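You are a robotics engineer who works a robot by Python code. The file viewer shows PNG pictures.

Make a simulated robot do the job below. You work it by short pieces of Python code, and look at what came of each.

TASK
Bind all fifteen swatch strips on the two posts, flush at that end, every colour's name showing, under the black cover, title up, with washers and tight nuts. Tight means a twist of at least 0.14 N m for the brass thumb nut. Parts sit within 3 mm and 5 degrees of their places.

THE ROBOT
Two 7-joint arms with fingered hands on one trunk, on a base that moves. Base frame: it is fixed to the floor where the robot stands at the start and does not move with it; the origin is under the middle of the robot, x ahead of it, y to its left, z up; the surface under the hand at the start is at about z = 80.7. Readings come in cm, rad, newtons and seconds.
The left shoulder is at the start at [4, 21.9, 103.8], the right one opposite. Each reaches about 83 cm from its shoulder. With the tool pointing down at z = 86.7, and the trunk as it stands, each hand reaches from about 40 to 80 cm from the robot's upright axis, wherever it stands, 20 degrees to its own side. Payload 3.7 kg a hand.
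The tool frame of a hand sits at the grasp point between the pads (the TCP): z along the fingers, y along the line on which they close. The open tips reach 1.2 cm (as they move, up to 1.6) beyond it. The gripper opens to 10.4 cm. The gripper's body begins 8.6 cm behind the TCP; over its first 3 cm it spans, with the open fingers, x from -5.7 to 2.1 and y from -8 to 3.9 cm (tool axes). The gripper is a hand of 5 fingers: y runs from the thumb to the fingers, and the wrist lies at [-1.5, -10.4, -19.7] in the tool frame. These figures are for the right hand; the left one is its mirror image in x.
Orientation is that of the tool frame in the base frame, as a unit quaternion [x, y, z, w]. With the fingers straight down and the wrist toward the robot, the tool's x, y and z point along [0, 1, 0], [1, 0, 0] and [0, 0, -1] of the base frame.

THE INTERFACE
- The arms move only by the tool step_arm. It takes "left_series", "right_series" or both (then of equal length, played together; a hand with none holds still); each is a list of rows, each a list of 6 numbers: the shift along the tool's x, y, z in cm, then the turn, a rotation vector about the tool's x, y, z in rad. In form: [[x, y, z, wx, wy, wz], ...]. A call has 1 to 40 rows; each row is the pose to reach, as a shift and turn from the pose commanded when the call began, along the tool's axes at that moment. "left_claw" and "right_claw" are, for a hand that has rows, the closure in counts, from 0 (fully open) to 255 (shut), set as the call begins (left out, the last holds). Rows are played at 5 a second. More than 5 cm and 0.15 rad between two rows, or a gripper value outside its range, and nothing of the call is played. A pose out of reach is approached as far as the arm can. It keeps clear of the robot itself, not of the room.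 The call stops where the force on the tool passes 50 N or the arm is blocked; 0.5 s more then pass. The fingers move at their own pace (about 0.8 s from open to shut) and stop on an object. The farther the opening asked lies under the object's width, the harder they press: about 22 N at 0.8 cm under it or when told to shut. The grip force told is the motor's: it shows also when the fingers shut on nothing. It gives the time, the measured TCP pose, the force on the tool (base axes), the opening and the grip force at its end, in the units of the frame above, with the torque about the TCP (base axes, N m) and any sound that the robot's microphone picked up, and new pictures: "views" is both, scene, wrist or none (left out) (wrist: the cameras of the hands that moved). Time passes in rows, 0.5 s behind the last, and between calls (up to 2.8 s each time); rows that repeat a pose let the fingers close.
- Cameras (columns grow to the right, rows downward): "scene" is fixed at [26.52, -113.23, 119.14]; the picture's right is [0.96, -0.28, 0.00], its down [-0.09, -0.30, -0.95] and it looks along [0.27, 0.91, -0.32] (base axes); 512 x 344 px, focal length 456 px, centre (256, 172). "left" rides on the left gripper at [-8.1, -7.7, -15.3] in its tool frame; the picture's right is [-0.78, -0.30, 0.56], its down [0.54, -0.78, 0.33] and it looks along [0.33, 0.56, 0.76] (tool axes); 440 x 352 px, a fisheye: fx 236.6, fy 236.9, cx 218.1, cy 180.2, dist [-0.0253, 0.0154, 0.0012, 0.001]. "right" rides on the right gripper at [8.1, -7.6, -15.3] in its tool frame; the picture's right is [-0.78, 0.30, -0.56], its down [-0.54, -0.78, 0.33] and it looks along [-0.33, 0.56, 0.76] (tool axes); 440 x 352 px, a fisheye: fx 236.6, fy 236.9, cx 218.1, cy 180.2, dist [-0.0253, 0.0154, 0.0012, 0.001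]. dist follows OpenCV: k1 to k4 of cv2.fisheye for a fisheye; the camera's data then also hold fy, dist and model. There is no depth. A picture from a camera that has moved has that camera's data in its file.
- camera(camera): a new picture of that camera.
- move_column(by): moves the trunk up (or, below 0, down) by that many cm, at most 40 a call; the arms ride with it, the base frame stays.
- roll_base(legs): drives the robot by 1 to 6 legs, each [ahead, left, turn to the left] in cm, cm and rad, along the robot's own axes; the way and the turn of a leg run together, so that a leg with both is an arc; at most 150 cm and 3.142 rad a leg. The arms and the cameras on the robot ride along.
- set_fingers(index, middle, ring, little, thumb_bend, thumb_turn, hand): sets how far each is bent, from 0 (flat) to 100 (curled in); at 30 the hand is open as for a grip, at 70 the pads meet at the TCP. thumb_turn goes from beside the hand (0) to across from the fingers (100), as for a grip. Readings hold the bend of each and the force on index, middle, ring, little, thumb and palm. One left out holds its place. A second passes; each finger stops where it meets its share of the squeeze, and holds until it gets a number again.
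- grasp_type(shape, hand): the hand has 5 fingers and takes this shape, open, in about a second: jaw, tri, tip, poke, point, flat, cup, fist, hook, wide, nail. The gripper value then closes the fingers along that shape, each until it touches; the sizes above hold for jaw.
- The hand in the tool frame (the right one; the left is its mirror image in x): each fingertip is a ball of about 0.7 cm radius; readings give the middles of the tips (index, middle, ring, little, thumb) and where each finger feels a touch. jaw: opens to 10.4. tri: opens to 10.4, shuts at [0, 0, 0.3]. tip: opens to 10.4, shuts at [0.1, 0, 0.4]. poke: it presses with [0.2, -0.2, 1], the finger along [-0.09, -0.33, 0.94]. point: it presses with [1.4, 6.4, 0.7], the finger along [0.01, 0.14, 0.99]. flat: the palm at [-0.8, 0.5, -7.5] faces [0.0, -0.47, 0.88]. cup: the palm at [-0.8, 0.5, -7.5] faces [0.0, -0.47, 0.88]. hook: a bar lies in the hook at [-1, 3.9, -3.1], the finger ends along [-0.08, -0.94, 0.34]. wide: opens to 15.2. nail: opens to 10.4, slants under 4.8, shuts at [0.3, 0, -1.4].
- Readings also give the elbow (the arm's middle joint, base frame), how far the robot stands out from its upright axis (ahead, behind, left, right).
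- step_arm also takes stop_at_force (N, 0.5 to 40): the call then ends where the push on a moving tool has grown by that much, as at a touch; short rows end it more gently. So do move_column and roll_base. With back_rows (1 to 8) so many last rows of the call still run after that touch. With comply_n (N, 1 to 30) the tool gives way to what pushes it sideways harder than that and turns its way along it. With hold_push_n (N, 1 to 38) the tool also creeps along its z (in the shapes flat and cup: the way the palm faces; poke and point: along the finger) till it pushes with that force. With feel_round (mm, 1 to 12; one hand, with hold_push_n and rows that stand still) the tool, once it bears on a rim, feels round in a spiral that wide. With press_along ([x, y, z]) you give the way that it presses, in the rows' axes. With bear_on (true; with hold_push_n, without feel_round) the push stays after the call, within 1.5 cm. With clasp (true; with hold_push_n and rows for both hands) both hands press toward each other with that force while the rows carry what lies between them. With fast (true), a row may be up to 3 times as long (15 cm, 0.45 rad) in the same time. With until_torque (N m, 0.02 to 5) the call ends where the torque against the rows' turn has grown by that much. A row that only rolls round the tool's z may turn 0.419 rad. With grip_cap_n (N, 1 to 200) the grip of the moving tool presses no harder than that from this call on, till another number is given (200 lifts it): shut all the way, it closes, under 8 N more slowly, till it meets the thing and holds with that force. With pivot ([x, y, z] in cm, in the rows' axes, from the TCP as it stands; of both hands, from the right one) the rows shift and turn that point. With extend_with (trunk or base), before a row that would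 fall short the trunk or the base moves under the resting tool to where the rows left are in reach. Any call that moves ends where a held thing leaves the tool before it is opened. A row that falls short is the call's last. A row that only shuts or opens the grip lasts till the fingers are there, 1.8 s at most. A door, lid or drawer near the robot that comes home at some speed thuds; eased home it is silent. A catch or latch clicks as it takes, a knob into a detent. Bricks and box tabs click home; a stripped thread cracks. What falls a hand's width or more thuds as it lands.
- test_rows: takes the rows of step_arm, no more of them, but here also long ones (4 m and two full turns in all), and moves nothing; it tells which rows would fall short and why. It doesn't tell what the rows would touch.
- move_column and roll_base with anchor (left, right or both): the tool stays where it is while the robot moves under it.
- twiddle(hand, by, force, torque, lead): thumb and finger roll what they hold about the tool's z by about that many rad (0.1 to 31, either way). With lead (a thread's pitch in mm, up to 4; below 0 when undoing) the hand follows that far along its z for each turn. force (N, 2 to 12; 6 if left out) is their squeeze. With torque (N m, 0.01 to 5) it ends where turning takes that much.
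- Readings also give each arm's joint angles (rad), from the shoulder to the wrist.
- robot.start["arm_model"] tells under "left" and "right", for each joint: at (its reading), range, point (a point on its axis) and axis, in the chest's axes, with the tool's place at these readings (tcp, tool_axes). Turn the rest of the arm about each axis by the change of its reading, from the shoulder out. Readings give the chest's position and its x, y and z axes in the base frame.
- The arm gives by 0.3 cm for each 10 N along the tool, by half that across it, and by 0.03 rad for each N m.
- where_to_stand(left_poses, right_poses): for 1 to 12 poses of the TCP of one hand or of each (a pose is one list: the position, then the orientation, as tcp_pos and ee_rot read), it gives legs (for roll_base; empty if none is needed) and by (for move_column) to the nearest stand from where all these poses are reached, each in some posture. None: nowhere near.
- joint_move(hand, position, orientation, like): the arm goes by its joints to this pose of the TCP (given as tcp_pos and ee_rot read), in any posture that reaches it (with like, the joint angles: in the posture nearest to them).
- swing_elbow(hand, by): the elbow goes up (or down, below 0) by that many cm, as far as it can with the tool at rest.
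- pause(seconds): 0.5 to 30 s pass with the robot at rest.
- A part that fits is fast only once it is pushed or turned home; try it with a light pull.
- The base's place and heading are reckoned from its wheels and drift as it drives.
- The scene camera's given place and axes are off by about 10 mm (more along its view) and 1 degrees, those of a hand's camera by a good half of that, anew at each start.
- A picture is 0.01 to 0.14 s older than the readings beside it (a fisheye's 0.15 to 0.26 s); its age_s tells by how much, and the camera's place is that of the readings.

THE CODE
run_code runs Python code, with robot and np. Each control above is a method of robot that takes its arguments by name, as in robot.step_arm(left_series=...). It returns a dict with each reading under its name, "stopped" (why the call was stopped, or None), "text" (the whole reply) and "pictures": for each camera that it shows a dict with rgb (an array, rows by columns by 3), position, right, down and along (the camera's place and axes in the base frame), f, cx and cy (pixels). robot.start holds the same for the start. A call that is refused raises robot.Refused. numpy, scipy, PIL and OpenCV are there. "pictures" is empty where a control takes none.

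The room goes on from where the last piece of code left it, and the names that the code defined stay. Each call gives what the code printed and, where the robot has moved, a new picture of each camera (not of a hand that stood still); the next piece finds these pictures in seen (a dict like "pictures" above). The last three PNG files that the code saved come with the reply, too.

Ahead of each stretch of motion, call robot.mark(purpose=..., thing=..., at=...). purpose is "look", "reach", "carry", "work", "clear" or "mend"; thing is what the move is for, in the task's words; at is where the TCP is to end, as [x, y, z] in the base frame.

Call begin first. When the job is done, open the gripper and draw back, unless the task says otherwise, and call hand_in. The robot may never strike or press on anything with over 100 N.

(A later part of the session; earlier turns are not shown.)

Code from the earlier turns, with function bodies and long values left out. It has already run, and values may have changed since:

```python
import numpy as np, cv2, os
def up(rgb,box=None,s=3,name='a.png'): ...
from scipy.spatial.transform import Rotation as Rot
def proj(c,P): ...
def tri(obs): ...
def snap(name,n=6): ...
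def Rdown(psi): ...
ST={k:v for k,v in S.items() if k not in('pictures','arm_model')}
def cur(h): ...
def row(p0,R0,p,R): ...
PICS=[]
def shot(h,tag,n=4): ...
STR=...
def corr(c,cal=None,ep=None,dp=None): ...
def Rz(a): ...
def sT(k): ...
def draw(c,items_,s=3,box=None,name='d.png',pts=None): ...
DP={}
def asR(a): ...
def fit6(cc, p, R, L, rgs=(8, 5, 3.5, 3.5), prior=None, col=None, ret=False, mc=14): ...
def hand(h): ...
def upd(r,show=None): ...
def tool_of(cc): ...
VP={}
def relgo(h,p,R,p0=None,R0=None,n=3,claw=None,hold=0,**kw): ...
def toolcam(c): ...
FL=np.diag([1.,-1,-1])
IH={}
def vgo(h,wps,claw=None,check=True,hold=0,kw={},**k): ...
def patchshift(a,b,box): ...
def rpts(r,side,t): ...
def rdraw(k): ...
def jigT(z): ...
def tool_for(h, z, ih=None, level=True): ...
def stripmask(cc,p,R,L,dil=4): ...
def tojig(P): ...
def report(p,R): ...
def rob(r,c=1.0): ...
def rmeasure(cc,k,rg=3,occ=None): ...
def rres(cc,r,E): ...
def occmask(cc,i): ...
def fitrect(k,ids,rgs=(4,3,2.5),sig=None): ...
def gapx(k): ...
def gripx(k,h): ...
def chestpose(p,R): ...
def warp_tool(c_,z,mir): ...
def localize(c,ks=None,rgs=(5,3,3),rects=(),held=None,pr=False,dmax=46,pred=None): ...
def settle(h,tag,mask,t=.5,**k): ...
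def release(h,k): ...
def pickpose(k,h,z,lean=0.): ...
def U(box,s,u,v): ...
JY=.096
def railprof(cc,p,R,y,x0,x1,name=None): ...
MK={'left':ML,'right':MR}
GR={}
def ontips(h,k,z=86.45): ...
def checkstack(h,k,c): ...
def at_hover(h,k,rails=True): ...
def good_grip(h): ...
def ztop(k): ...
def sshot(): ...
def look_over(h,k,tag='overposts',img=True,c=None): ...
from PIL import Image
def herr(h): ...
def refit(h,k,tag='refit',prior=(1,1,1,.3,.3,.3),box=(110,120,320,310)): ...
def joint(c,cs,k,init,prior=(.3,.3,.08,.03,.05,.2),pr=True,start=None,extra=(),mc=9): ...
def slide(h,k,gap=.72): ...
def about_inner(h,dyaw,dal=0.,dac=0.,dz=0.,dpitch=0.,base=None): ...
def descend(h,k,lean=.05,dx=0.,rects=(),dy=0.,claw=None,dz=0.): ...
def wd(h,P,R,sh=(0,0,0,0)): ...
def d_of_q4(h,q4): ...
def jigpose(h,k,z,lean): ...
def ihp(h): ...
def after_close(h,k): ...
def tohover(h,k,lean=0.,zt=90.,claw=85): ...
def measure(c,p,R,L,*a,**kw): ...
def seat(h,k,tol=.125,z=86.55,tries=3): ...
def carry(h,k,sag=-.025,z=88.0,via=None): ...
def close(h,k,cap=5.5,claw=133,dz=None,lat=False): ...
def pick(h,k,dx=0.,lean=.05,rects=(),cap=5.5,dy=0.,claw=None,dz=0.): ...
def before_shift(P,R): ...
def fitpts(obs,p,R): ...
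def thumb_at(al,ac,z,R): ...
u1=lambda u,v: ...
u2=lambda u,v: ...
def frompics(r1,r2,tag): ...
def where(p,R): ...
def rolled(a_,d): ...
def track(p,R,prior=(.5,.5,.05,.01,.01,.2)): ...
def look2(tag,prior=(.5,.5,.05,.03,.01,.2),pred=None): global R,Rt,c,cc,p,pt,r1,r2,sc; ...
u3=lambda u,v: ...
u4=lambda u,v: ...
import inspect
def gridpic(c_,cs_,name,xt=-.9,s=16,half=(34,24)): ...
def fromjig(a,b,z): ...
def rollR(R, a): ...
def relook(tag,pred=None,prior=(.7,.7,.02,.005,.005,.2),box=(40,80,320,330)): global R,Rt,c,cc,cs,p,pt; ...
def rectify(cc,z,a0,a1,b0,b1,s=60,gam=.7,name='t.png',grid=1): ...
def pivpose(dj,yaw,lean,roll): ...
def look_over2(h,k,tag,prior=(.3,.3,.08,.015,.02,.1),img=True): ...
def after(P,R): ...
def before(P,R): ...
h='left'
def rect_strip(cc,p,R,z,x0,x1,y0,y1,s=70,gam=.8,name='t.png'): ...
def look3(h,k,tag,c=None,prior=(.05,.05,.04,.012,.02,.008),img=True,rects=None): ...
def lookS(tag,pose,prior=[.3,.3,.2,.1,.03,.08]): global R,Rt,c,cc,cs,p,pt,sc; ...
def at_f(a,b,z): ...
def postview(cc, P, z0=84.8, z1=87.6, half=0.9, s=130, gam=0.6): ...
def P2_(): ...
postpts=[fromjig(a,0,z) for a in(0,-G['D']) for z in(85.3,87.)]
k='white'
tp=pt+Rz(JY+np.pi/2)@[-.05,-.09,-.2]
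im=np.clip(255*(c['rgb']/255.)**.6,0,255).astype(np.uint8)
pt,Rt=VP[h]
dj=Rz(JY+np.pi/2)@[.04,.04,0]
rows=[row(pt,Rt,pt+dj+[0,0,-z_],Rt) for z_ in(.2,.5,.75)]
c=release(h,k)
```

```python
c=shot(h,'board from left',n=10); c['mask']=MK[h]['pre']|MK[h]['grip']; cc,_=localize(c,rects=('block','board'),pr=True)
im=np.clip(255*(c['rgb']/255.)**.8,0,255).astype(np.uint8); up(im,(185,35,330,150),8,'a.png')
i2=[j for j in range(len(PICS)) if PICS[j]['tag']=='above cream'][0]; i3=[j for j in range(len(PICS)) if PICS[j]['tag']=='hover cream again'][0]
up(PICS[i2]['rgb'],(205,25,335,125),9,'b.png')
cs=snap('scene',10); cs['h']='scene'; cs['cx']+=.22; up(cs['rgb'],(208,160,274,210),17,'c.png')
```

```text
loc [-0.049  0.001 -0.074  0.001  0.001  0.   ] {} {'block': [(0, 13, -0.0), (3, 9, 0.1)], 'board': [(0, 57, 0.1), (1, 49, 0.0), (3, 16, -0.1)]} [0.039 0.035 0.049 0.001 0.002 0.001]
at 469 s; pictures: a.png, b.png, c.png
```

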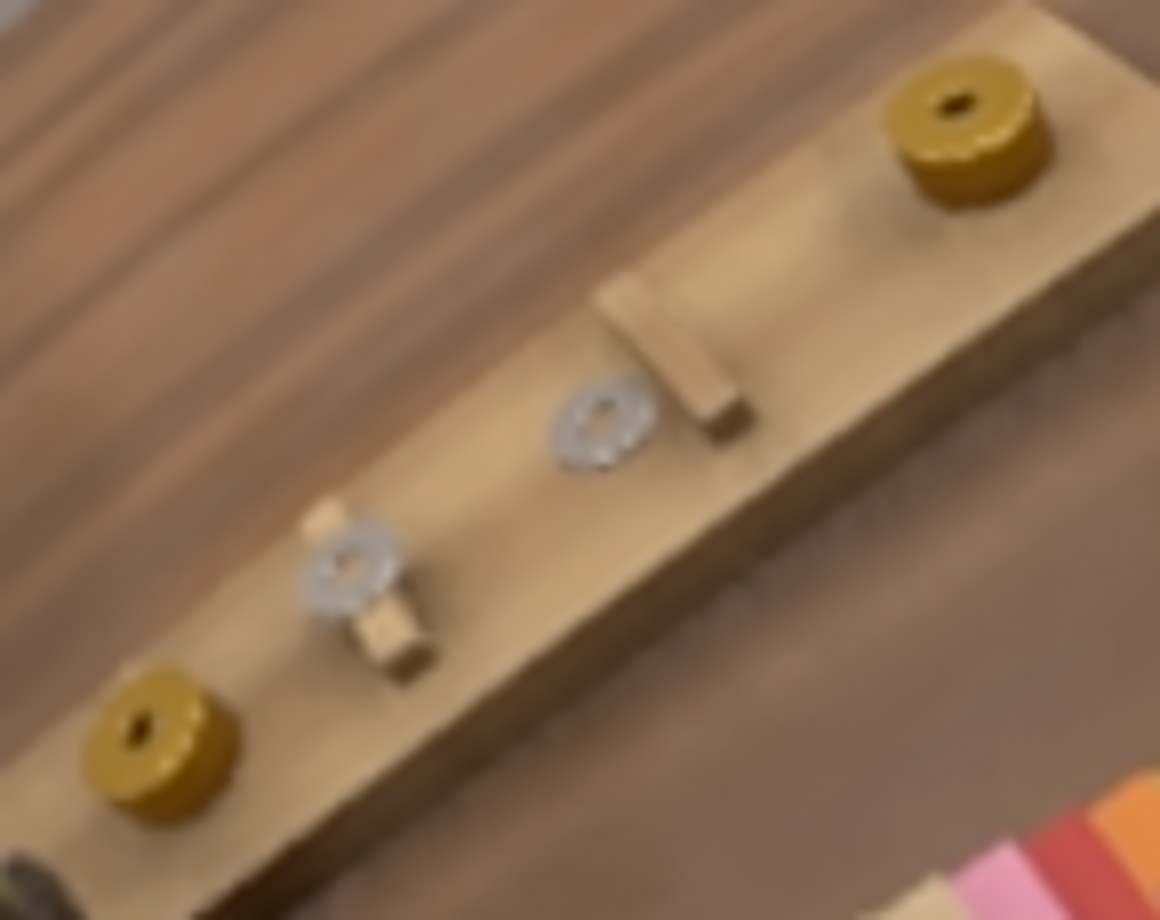

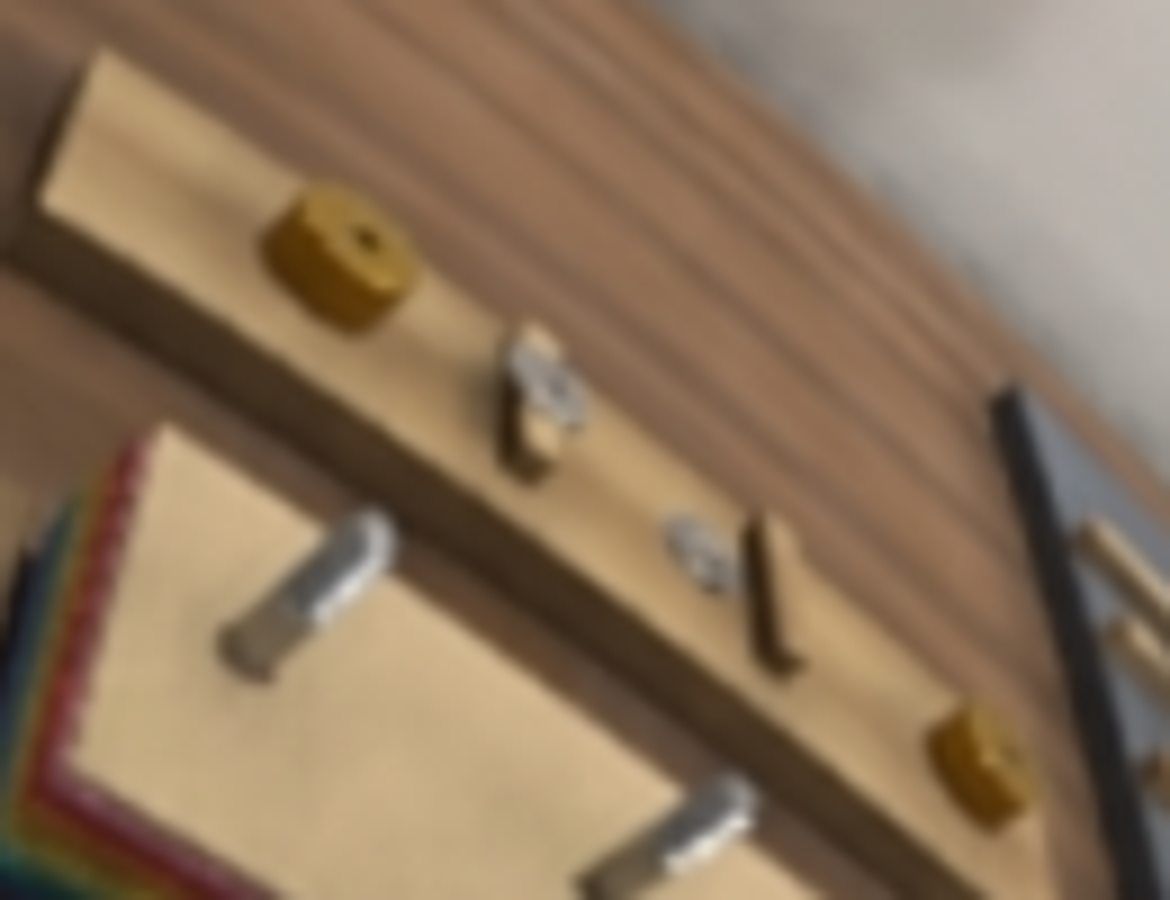

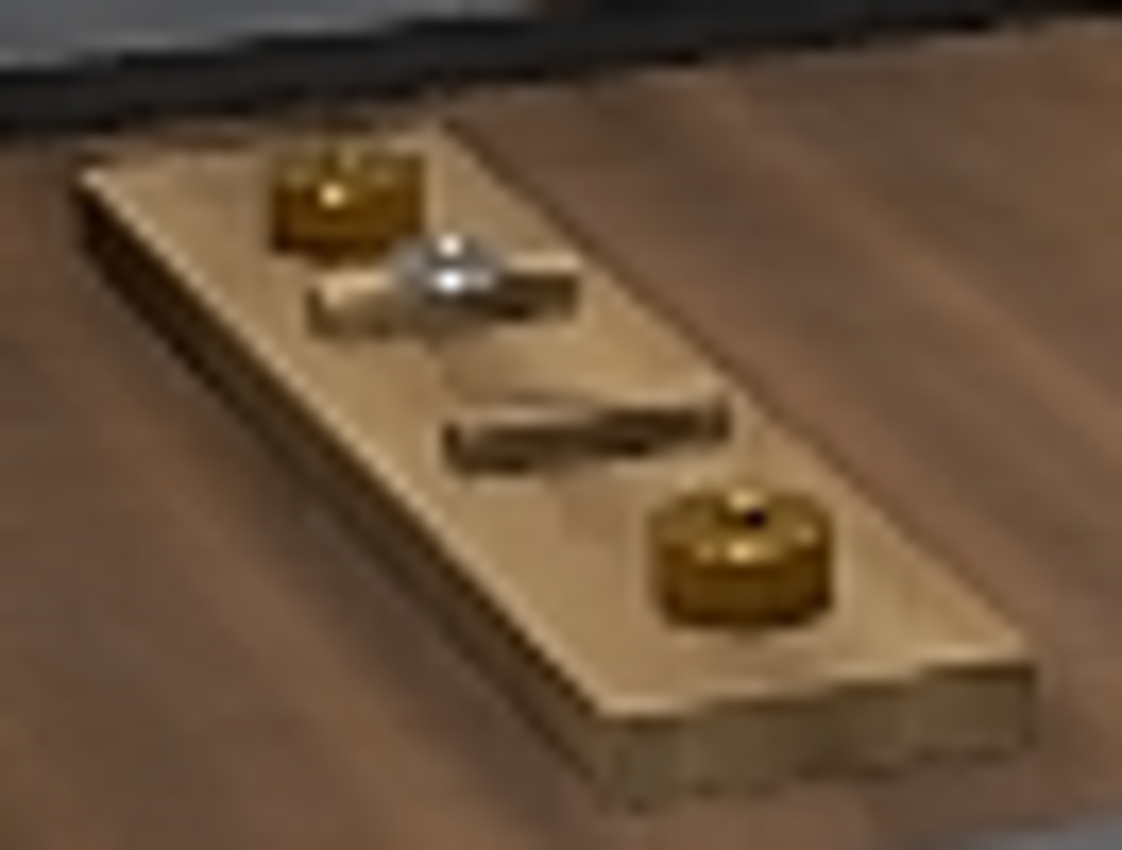

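```python
cA=cc; cB=corr(PICS[i2],dp=DP[i2]); cC=corr(cs)
A=lambda u,v:(cA,U((185,35),8,u,v)); B=lambda u,v:(cB,U((205,25),9,u,v)); C=lambda u,v:(cC,U((208,160),17,u,v))
PT={}
for n,obs in dict(nut1=[A(141,731),B(365,240),C(346,168)],nut2=[A(956,106),B(1008,752),C(745,517)],w1=[A(350,568),B(546,384),C(448,262)],w2=[A(601,421),B(699,550)]).items():
    P_,res=tri(obs); PT[n]=P_; print(n,np.round(P_,2),np.round(tojig(P_),2),res)
def mosaic(cams,z,a0,a1,b0,b1,s=55):
    return np.hstack([rectify(c_,z,a0,a1,b0,b1,s=s,name=None,gam=.9) for c_ in cams])
i4=[j for j in range(len(PICS)) if PICS[j]['tag']=='slipped cream'][0]; cD=corr(PICS[i4],dp=DP[i4])
Image.fromarray(mosaic([cA,cD,corr(PICS[i3],dp=DP[144])],82.35,-9,1,-18,-12,s=70)).save('a.png')
Image.fromarray(mosaic([cA,corr(PICS[i3],dp=DP[144])],81.55,-15,-7,-18,-12,s=90)).save('b.png')
```

```text
nut1 [50.6  -4.7  82.61] [ -2.41 -14.79  82.61] [array([-0.2,  0.1]), array([ 0.2, -0. ]), array([0. , 0.1])]
nut2 [ 52.31 -20.71  82.62] [-18.51 -14.95  82.62] [array([-0.3, -0.2]), array([0.1, 0. ]), array([-0.1,  0.2])]
w1 [51.2  -8.78 82.36] [ -6.52 -14.99  82.36] [array([-0.5,  0.3]), array([0.4, 0. ]), array([0. , 0.2])]
w2 [ 51.96 -13.24  81.38] [-11.04 -15.32  81.38] [array([-0.3, -0.2]), array([-0. ,  0.3])]
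at 469 s; pictures: a.png, b.png
```

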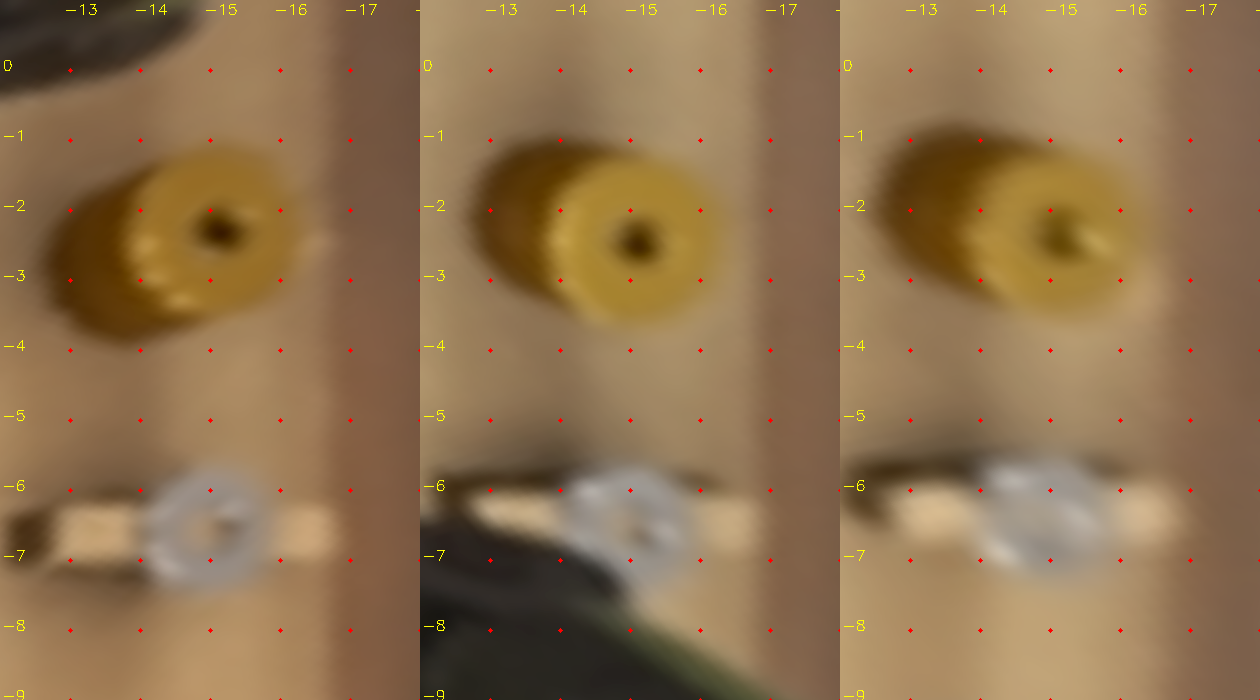

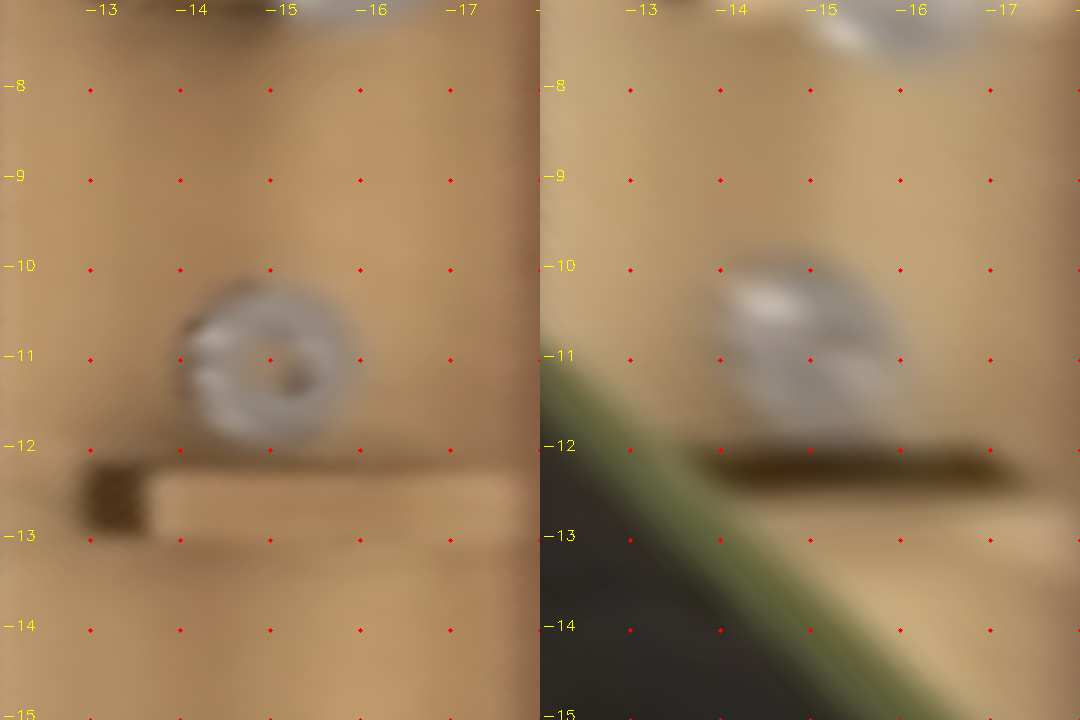

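```python
p0,R0=VP['left']=tool_of(cc); Po=np.array([41.,14.5,86.]); Ro=Rdown(-1.25)
robot.mark(purpose='clear',thing='white swatch strip',at=[float(x) for x in Po])
vgo('left',[((p0[0],p0[1],90.3),R0),((Po[0],Po[1],89.5),Ro),(Po,Ro)],smooth=.9,hold=1)
co=shot('left','observer',n=8); co['mask']=MK['left']['pre']|MK['left']['grip']; cco,_=localize(co,rects=('board','railLn1','railLn2','railLn3'),pr=True); VP['left']=tool_of(cco)
draw(cco,[(*jigT(85.45),STR['white'][3])],s=2.5,name='l.png',pts=postpts)
h='right';k='cover';L=STR[k][3]
c=shot(h,'hover cover',n=10); c['mask']=MK[h]['pre']|MK[h]['grip']; cc,_=localize(c,rects=['railRf1','railRf2','railRf3'],pr=True); VP[h]=tool_of(cc)
p,R,info=fit6(cc,*sT(k),L,rgs=(5,3.5,3.5),prior=[1,1,.005,.001,.001,.2],mc=7); print(np.round(p-sT(k)[0],3),np.arctan2(R[1,0],R[0,0]),STR[k],info,gapx(k),gripx(k,h))
rect_strip(cc,p,R,82.62,-8,3,-5,5,gam=.6,s=90); rect_strip(cc,p,R,82.42,-8,3,-7,7,gam=.8,s=70,name='t2.png')
```

```text
STOPPED: stopped in row 14 (left hand): the arm was blocked (forearm on something outside); the commanded pose is now the measured one
left t 472.6 p [42.31 12.42 89.46] psi -1.1517 tilt [-0.005 -0.003] F [-0.3, -0.1, -0.7] gap 6.68 grip 0.1 q [ 1.9   1.38 -1.68  2.33  1.83 -1.03 -0.12] chest z 103.22
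loc [ 0.006  0.022 -0.032 -0.001 -0.001 -0.002] {} {'board': [(0, 48, 0.1), (1, 14, 0.5), (2, 6, 0.2), (3, 14, -0.0)], 'railLn1': [(0, 3, -0.4), (1, 49, -0.1)], 'railLn2': [(0, 48, -0.0)], 'railLn3': [(0, 48, -0.1)]} [0.014 0.04  0.02  0.001 0.002 0.001]
loc [-0.203 -0.013 -0.049 -0.001 -0.    -0.002] {} {'railRf1': [(1, 14, 0.0)], 'railRf2': [(1, 19, -0.2)], 'railRf3': [(1, 49, 0.1)]} [0.014 0.068 0.04  0.002 0.002 0.001]
[-0.006  0.044  0.   ] 0.09012172974917623 [np.float64(70.53479808088738), np.float64(-49.72357906720651), np.float64(0.09878006681408455), 7.8] {'n': [6, 17, 7, 0], 'holes': 1, 'med': 0.18, 'sd': array([0.039, 0.017, 0.005, 0.001, 0.001, 0.006])} [-8.216729315084162, -3.049020765277852, 1.1254850793914908] -0.9617678429431805
at 473 s; pictures: scene, left, l.png, t.png, t2.png
```

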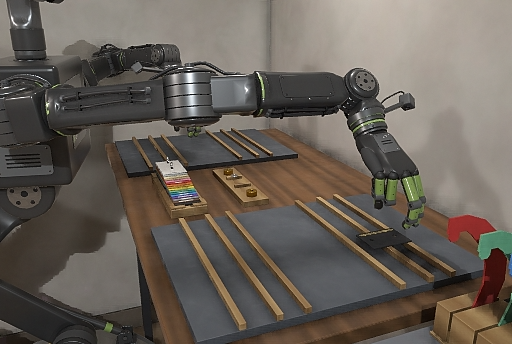

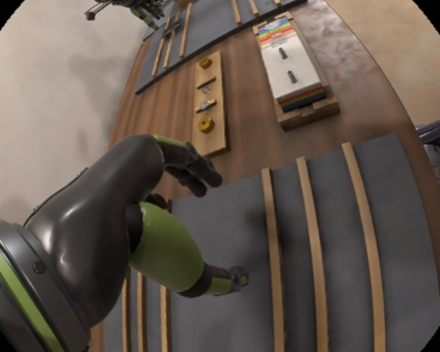

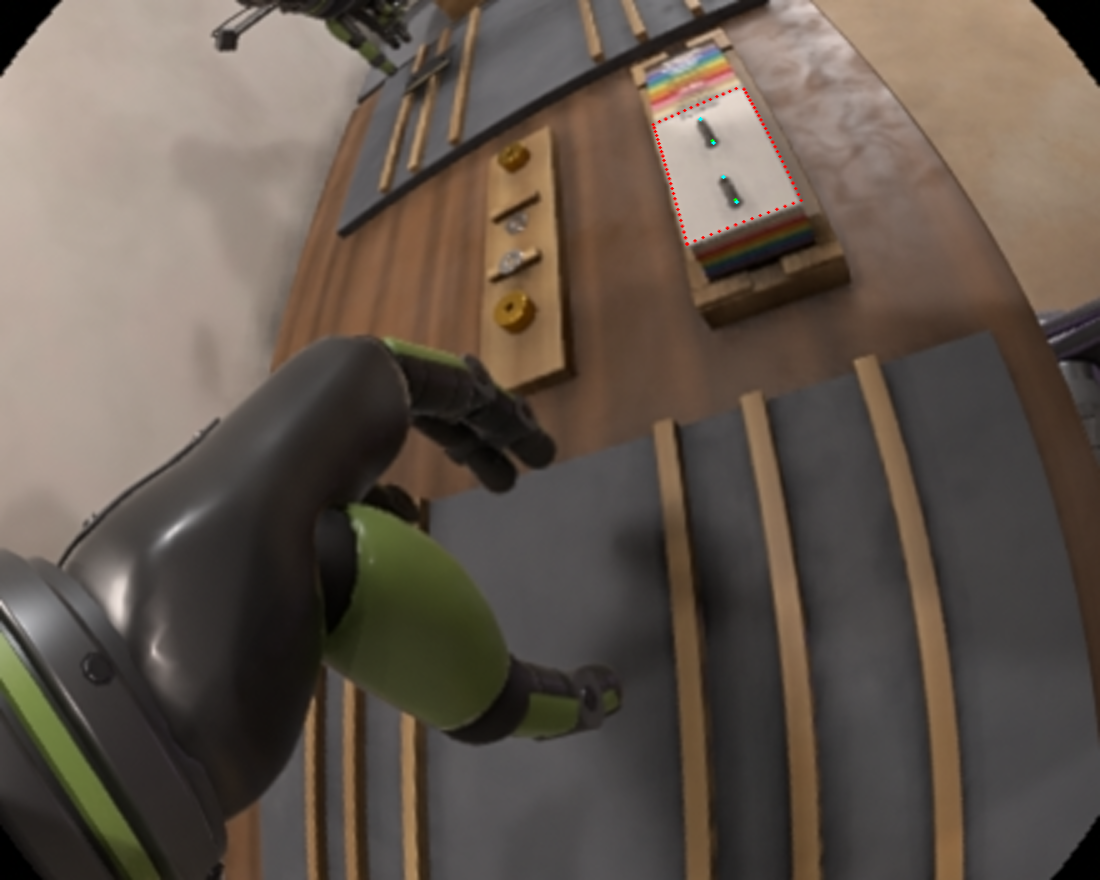

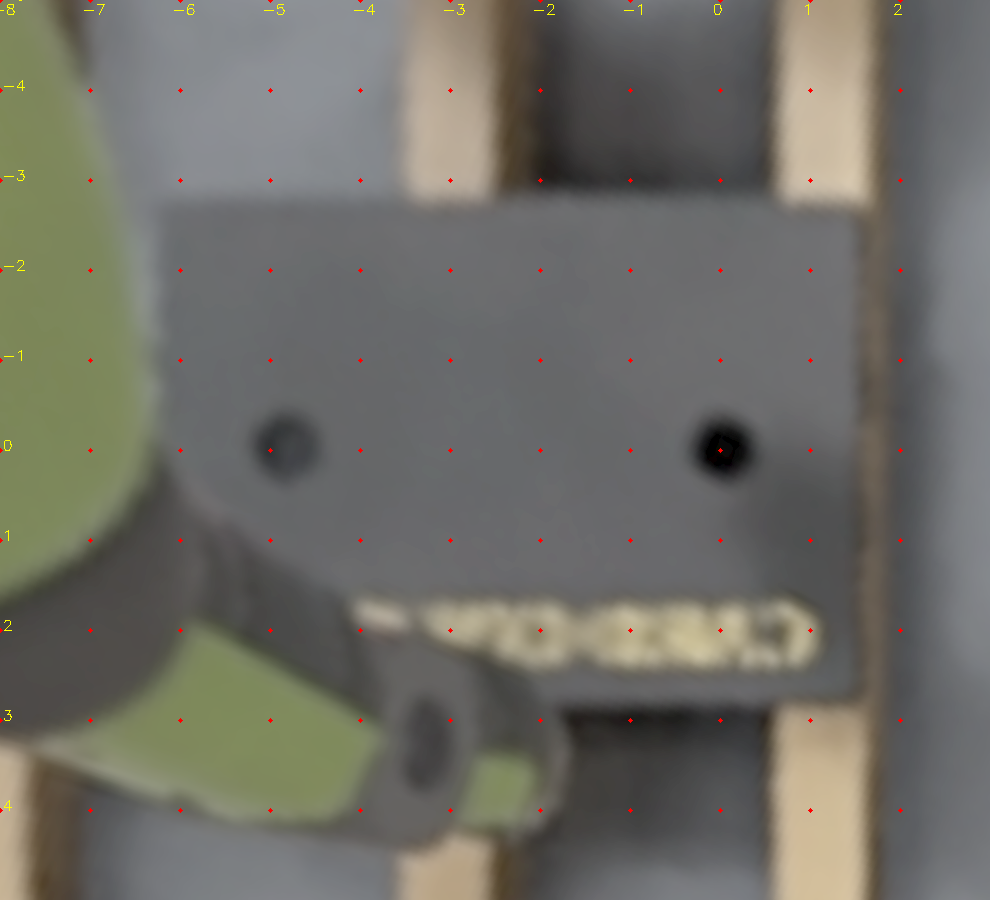

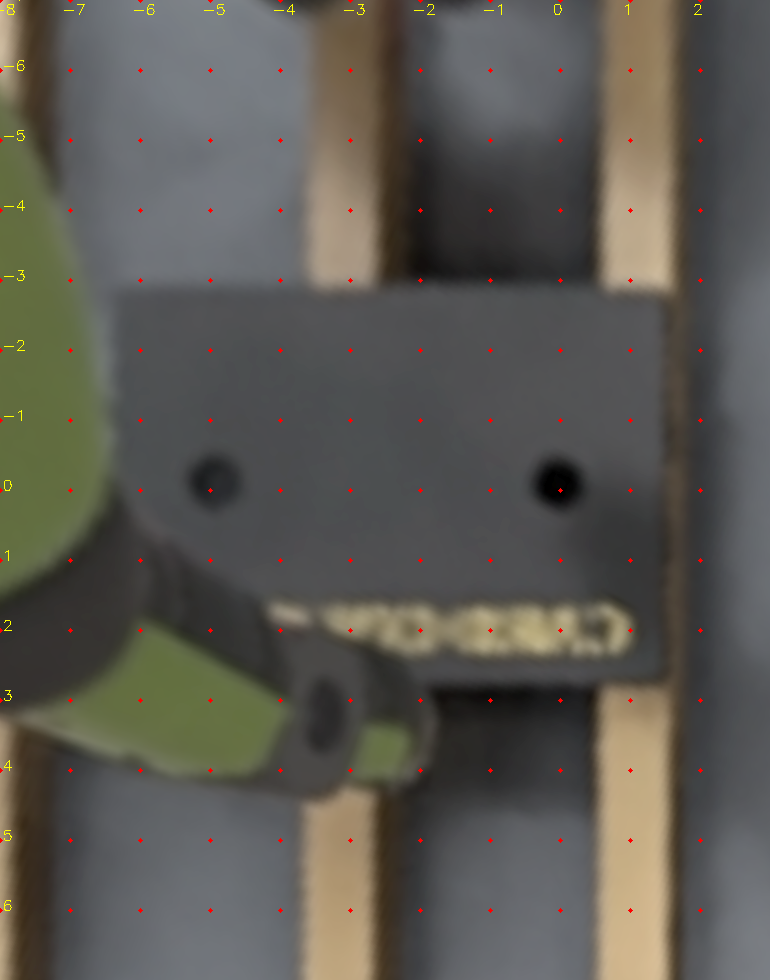

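```python
print({k_:v for k_,v in ST.items() if 'elbow' in k_ or 'stands' in k_ or 'out' in k_}); print(ST['text'][:1800])
cs=sshot(); sc=corr(cs); e=np.array(ST['left_elbow']); print(proj(sc,e))
up(np.clip(255*(cs['rgb']/255.)**.8,0,255).astype(np.uint8),(0,0,300,180),4,'s.png')
```

```text
{'left_elbow': [23.15, 46.96, 105.6], 'right_elbow': [36.99, -39.69, 107.23], 'stands out': [70.4, 41.1, 59.3, 46.6], "left joints allow a turn about the tool's z of": [3.316, -0.524], "right joints allow a turn about the tool's z of": [0.0, -1.396], 'right hand out of reach, approached as far as the arm can': "row 3 (row 3: the arm would meet the robot's body; short by 0.7 cm and 0.0 rad)"}
t: 472.6
left_tcp_pos: [42.31, 12.42, 89.46]
left_ee_rot: [0.978, 0.208, 0.001, 0.003]
left_force: [-0.3, -0.1, -0.7]
left_torque: [-0.02, 0.0, 0.03]
left_finger_gap: 6.68
left_grasp_force: 0.1
left_shape: tri
left_bend: [44.0, 43.0, 95.0, 96.0, 46.0, 99.0]
left_finger forces: [0.0, 0.1, 0.0, 0.0, 0.0, 0.0]
left_fingertips: [[-0.72, 4.1, 0.44], [0.89, 4.22, 0.46], [2.52, -0.65, -5.64], [3.59, -0.75, -6.19], [0.02, -4.29, 0.35]]
left_joint angles: [1.901, 1.382, -1.684, 2.327, 1.834, -1.03, -0.124]
left_elbow: [23.15, 46.96, 105.6]
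right_tcp_pos: [69.97, -49.94, 87.31]
right_ee_rot: [0.998, 0.053, 0.018, 0.006]
right_force: [1.0, -0.2, 0.2]
right_torque: [-0.01, 0.06, -0.02]
right_finger_gap: 6.78
right_grasp_force: 0.1
right_shape: tri
right_bend: [43.0, 43.0, 95.0, 96.0, 45.0, 99.0]
right_finger forces: [0.0, 0.1, 0.0, 0.0, 0.0, 0.0]
right_fingertips: [[0.9, 4.19, 0.37], [-0.94, 4.18, 0.39], [-2.46, -0.67, -5.55], [-3.64, -0.89, -6.13], [-0.01, -4.3, 0.32]]
right_joint angles: [1.719, 0.396, -1.874, 0.595, -1.951, 1.506, -1.553]
right_elbow: [36.99, -39.69, 107.23]
left joints allow a turn about the tool's z of: [3.316, -0.524]
the left forearm leant on something, up to 17 N
trunk travel left (down, up): [-27.0, 20.1]
robot x, y, heading: [6.35, -4.53, -0.089]
stands out: [70.4, 41.1, 59.3, 46.6]
chest position: [6.68, -4.43, 103.22]
chest axes: [[0.9956, -0.0941, -0.0021], [0.0941, 0.9956, 0.0003], [0.0021, -0.0005, 1.0]]
stops so far: 2
stopped in row 14 (left hand): the arm was blocked (forearm on something outside); the commanded pose is now the measured one
[109.05716956  62.68266195]
at 473 s; pictures: s.png
```

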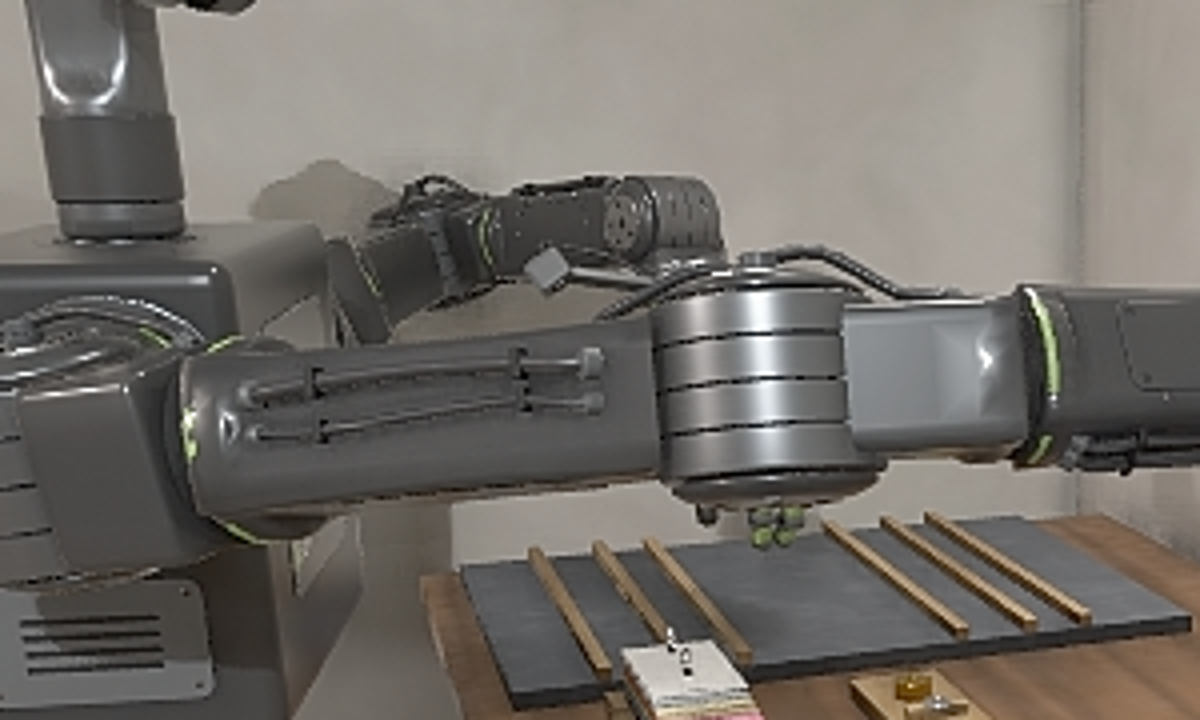

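```python
robot.mark(purpose='mend',thing='left elbow off the wall',at=[42.3,12.4,89.5])
r=upd(robot.swing_elbow(hand='left',by=12)); print([l for l in r['text'].split('\n') if 'elbow' in l or 'lean' in l or 'left_tcp' in l or 'stop' in l or 'left_joint' in l])
```

```text
STOPPED: stopped (left hand): the arm was blocked; the commanded pose is now the measured one
['left_tcp_pos: [42.29, 12.47, 89.47]', 'left_joint angles: [2.011, 1.377, -1.806, 2.327, 1.843, -1.007, -0.131]', 'left_elbow: [22.62, 46.96, 106.32]', 'right_elbow: [37.06, -39.65, 107.27]', 'the left forearm leant on something, up to 40 N', 'stops so far: 3', 'stopped (left hand): the arm was blocked; the commanded pose is now the measured one']
at 474 s; pictures: scene
```

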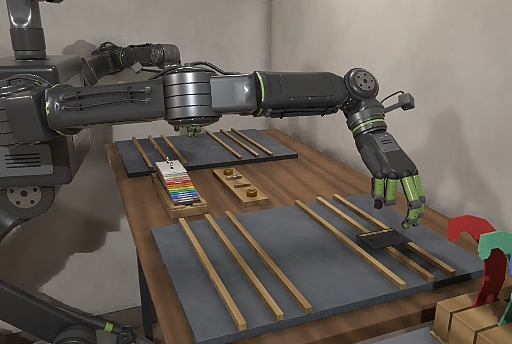

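```python
VP['left']=cur('left'); p0,R0=VP['left']
robot.mark(purpose='mend',thing='left elbow off the wall',at=[52,9,89.5])
r=vgo('left',[((42.6,9.5,89.6),Rdown(-1.05)),((51.5,8.5,89.5),Rdown(-1.15))],v=1.6,w=.06,smooth=.6,acc=2.5,hold=1)
print([l for l in r['text'].split('\n') if 'elbow' in l or 'lean' in l or 'stop' in l])
co=shot('left','observer',n=8); co['mask']=MK['left']['pre']|MK['left']['grip']; cco,_=localize(co,rects=('board','railLn1','railLn2','railLn3'),pr=True); VP['left']=tool_of(cco)
draw(cco,[(*jigT(85.45),STR['white'][3])],s=2.5,name='l.png',pts=postpts)
```

```text
left t 476.3 p [51.54  8.63 89.49] psi -1.1478 tilt [0.002 0.002] F [0.1, -0.2, -0.6] gap 6.68 grip 0.0 q [ 1.92  1.07 -1.8   1.99  1.87 -0.94 -0.18] chest z 103.29
['left_elbow: [31.24, 42.09, 108.65]', 'right_elbow: [37.12, -40.1, 107.31]', 'stops so far: 3']
loc [-0.14  -0.025 -0.021  0.    -0.001 -0.002] {} {'board': [(0, 57, 0.0), (2, 16, -0.1), (3, 16, -0.1)], 'railLn2': [(1, 33, -0.2)], 'railLn3': [(0, 38, 0.3), (1, 38, 1.7)]} [0.016 0.024 0.034 0.001 0.002 0.001]
at 476 s; pictures: scene, left, l.png
```

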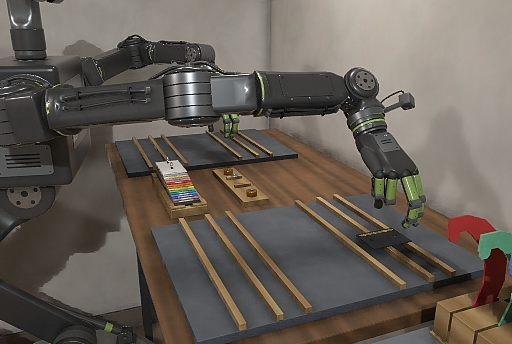

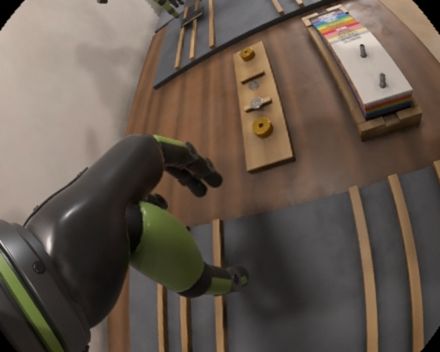

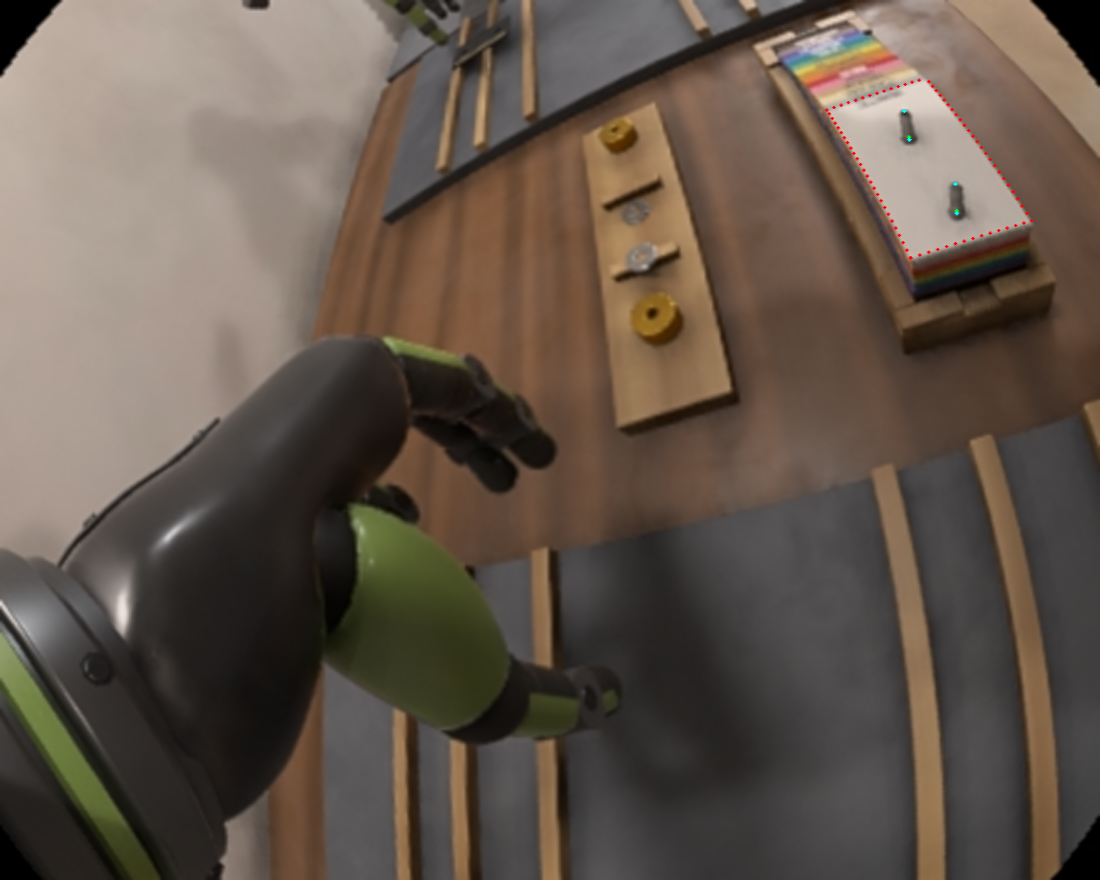

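```python
exec(inspect.getsource(upd).replace("'left the']","'left the','leant','crack']"))
h='right';k='cover';L=STR[k][3]; RF=['railRf1','railRf2','railRf3']
c=shot(h,'hover cover',n=6); c['mask']=MK[h]['pre']|MK[h]['grip']; cc,_=localize(c,rects=RF,pr=True); VP[h]=tool_of(cc)
p,R,info=fit6(cc,*sT(k),L,rgs=(5,3.5,3.5),prior=[1,1,.005,.001,.001,.2],mc=7); print(np.round(p-sT(k)[0],3),info)
STR[k]=[p[0],p[1],.092,7.8]; print(gripx(k,h))
robot.mark(purpose='reach',thing='black cover',at=[69.5,-49.8,82.8])
c=descend(h,k,lean=.03,dx=-.06,rects=RF); cc=corr(c,dp=DP[c['i']])
p,R,info=fit6(cc,*sT(k),L,rgs=(5,3.5,3.5),prior=[1,1,.05,.003,.003,.2],mc=7); print('cover seen',np.round(p-sT(k)[0],3),info); hand(h)
draw(cc,[(p,R,L)],s=4.5,box=(60,100,330,320),name='r.png',pts=np.concatenate([rdraw(n) for n in RF]))
```

```text
loc [-0.266 -0.05  -0.133 -0.002 -0.001 -0.004] {} {'railRf1': [(1, 15, -0.0)], 'railRf2': [(1, 18, -0.3)], 'railRf3': [(1, 49, 0.2)]} [0.014 0.067 0.04  0.002 0.002 0.001]
[-0.004  0.065  0.   ] {'n': [6, 18, 7, 0], 'holes': 1, 'med': 0.25, 'sd': array([0.028, 0.016, 0.005, 0.001, 0.001, 0.006])}
-0.9399212798978838
right t 478.8 p [ 69.63 -49.8   82.98] psi -1.4750 tilt [-0.008 -0.032] F [-0.3, 0.7, -0.4] gap 6.78 grip 0.2 q [ 1.65  0.41 -1.88  0.62 -1.96  1.46 -1.49] chest z 103.29
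loc [-0.217 -0.061 -0.218 -0.002 -0.001 -0.003] {} {'railRf1': [(1, 14, 0.0)], 'railRf2': [(1, 14, -0.1)], 'railRf3': [(1, 39, 0.0)]} [0.015 0.071 0.033 0.002 0.002 0.001]
at [ 69.619 -49.728  82.744] err [0.083 0.023 0.014] tilt err [ 0.001 -0.    -0.002] fingers [0.0, 0.0, 0.0, 0.0, 0.1, 0.0]
cover seen [ 0.023 -0.032  0.002] {'n': [3, 5, 11, 0], 'holes': 1, 'med': 0.27, 'sd': array([0.027, 0.031, 0.048, 0.003, 0.003, 0.01 ])}
{'tcp_pos': [69.63, -49.8, 82.98], 'force': [-0.3, 0.7, -0.4], 'finger_gap': 6.78, 'grasp_force': 0.2, 'bend': [43.0, 43.0, 95.0, 96.0, 45.0, 99.0], 'finger forces': [0.0, 0.0, 0.0, 0.0, 0.1, 0.0], 'fingertips': [[0.9, 4.19, 0.37], [-0.94, 4.18, 0.39], [-2.46, -0.67, -5.55], [-3.64, -0.89, -6.13], [-0.01, -4.3, 0.32]]}
at 479 s; pictures: scene, right, r.png
```

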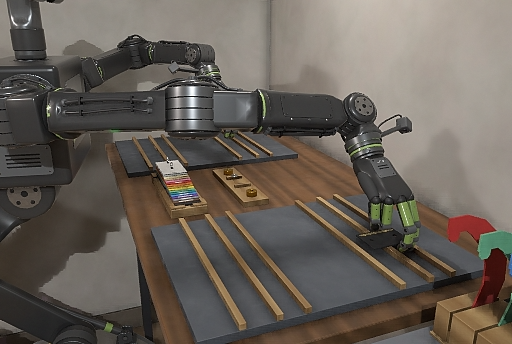

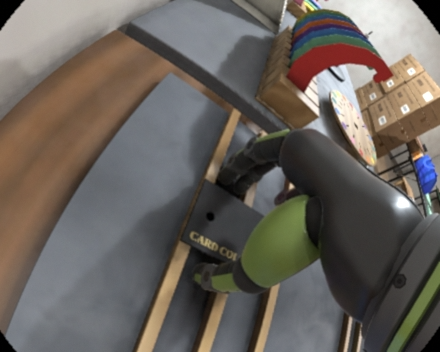

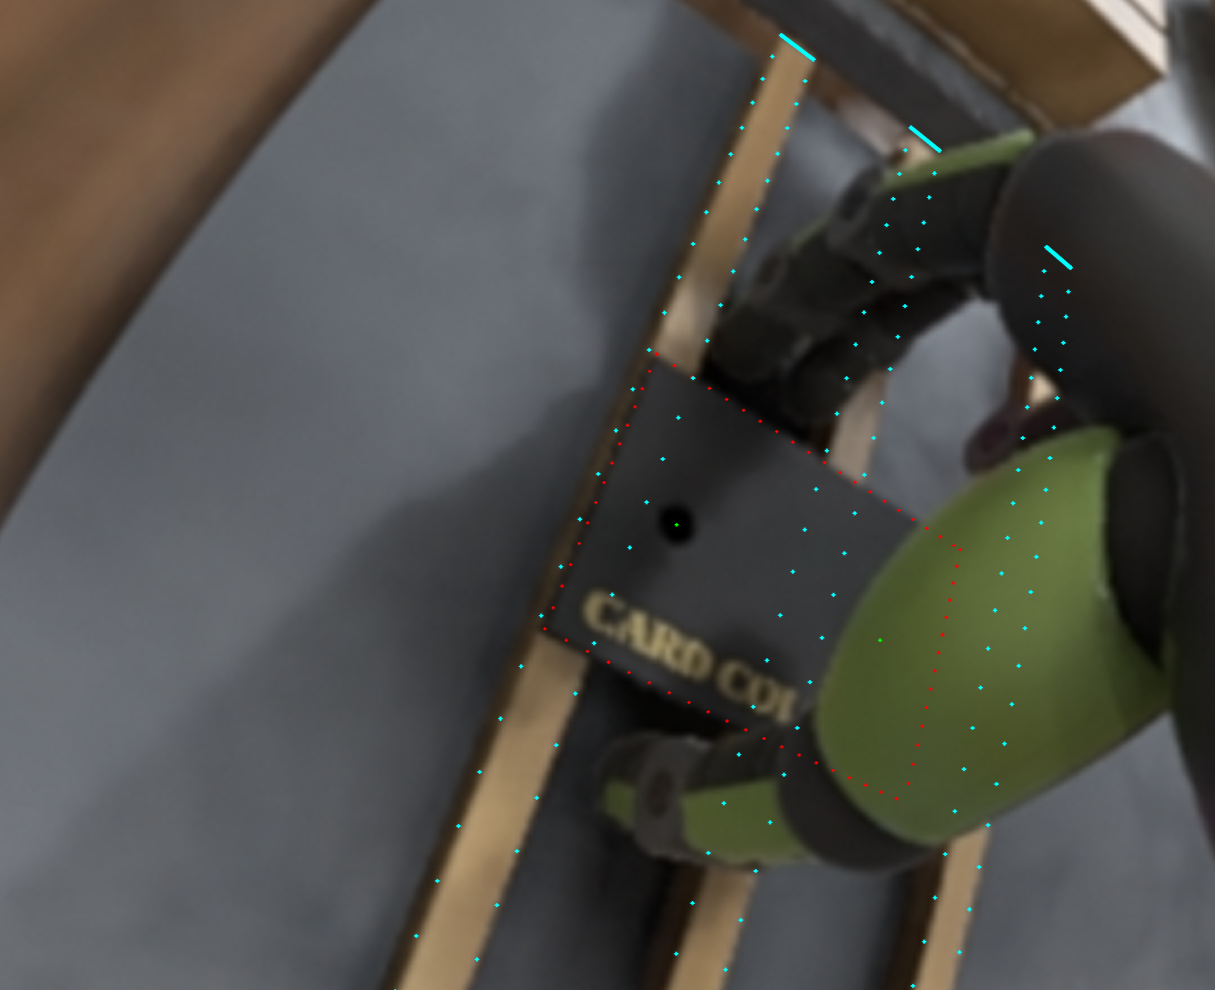

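```python
c=close(h,k); ok=good_grip(h)
pt,Rt=VP[h]; p,R=sT(k); ih=(Rt.T@(p-pt),Rt.T@R)
p1,R1,info=fit6(toolcam(c),*ih,L,rgs=(6,4,3.5),prior=(1,1,.04,.01,.01,.2),mc=7); IH[h]=GR[h+'0']=(p1,R1); print(np.round(p1,3),np.round(Rot.from_matrix(FL@R1).as_rotvec(),4),info)
draw(toolcam(c),[(*IH[h],L)],s=4.5,box=(60,100,330,320),name='g.png')
```

```text
shift [ 0.     0.    -0.055]
{'tcp_pos': [69.6, -49.78, 82.9], 'force': [-0.2, -0.3, -0.4], 'finger_gap': 5.13, 'grasp_force': 5.2, 'bend': [50.0, 50.0, 100.0, 100.0, 50.0, 100.0], 'finger forces': [2.3, 2.8, 0.0, 0.1, 5.2, 0.0], 'fingertips': [[0.89, 3.28, 0.45], [-0.78, 3.2, 0.43], [-2.55, -0.52, -6.36], [-3.58, -0.63, -7.02], [0.01, -3.51, 0.21]], 'touch': [[0.97, 2.7, 0.36], [-0.83, 2.78, 0.38], None, None, [0.08, -2.86, 0.32]]}
expected [0.913 0.016 0.091] [ 0.0142  0.0298 -0.0022]
in hand [ 1.015 -0.105  0.093] roll,pitch,yaw [ 0.0195  0.0288 -0.0052] {'n': [2, 6, 1, 0], 'holes': 1, 'med': 0.14, 'sd': array([0.032, 0.03 , 0.049, 0.013, 0.015, 0.014])}
grip ok True
[ 1.019 -0.107  0.092] [ 0.0172  0.0295 -0.0064] {'n': [2, 6, 4, 0], 'holes': 1, 'med': 0.19, 'sd': array([0.031, 0.027, 0.039, 0.01 , 0.01 , 0.011])}
at 481 s; pictures: scene, right, g.png
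```

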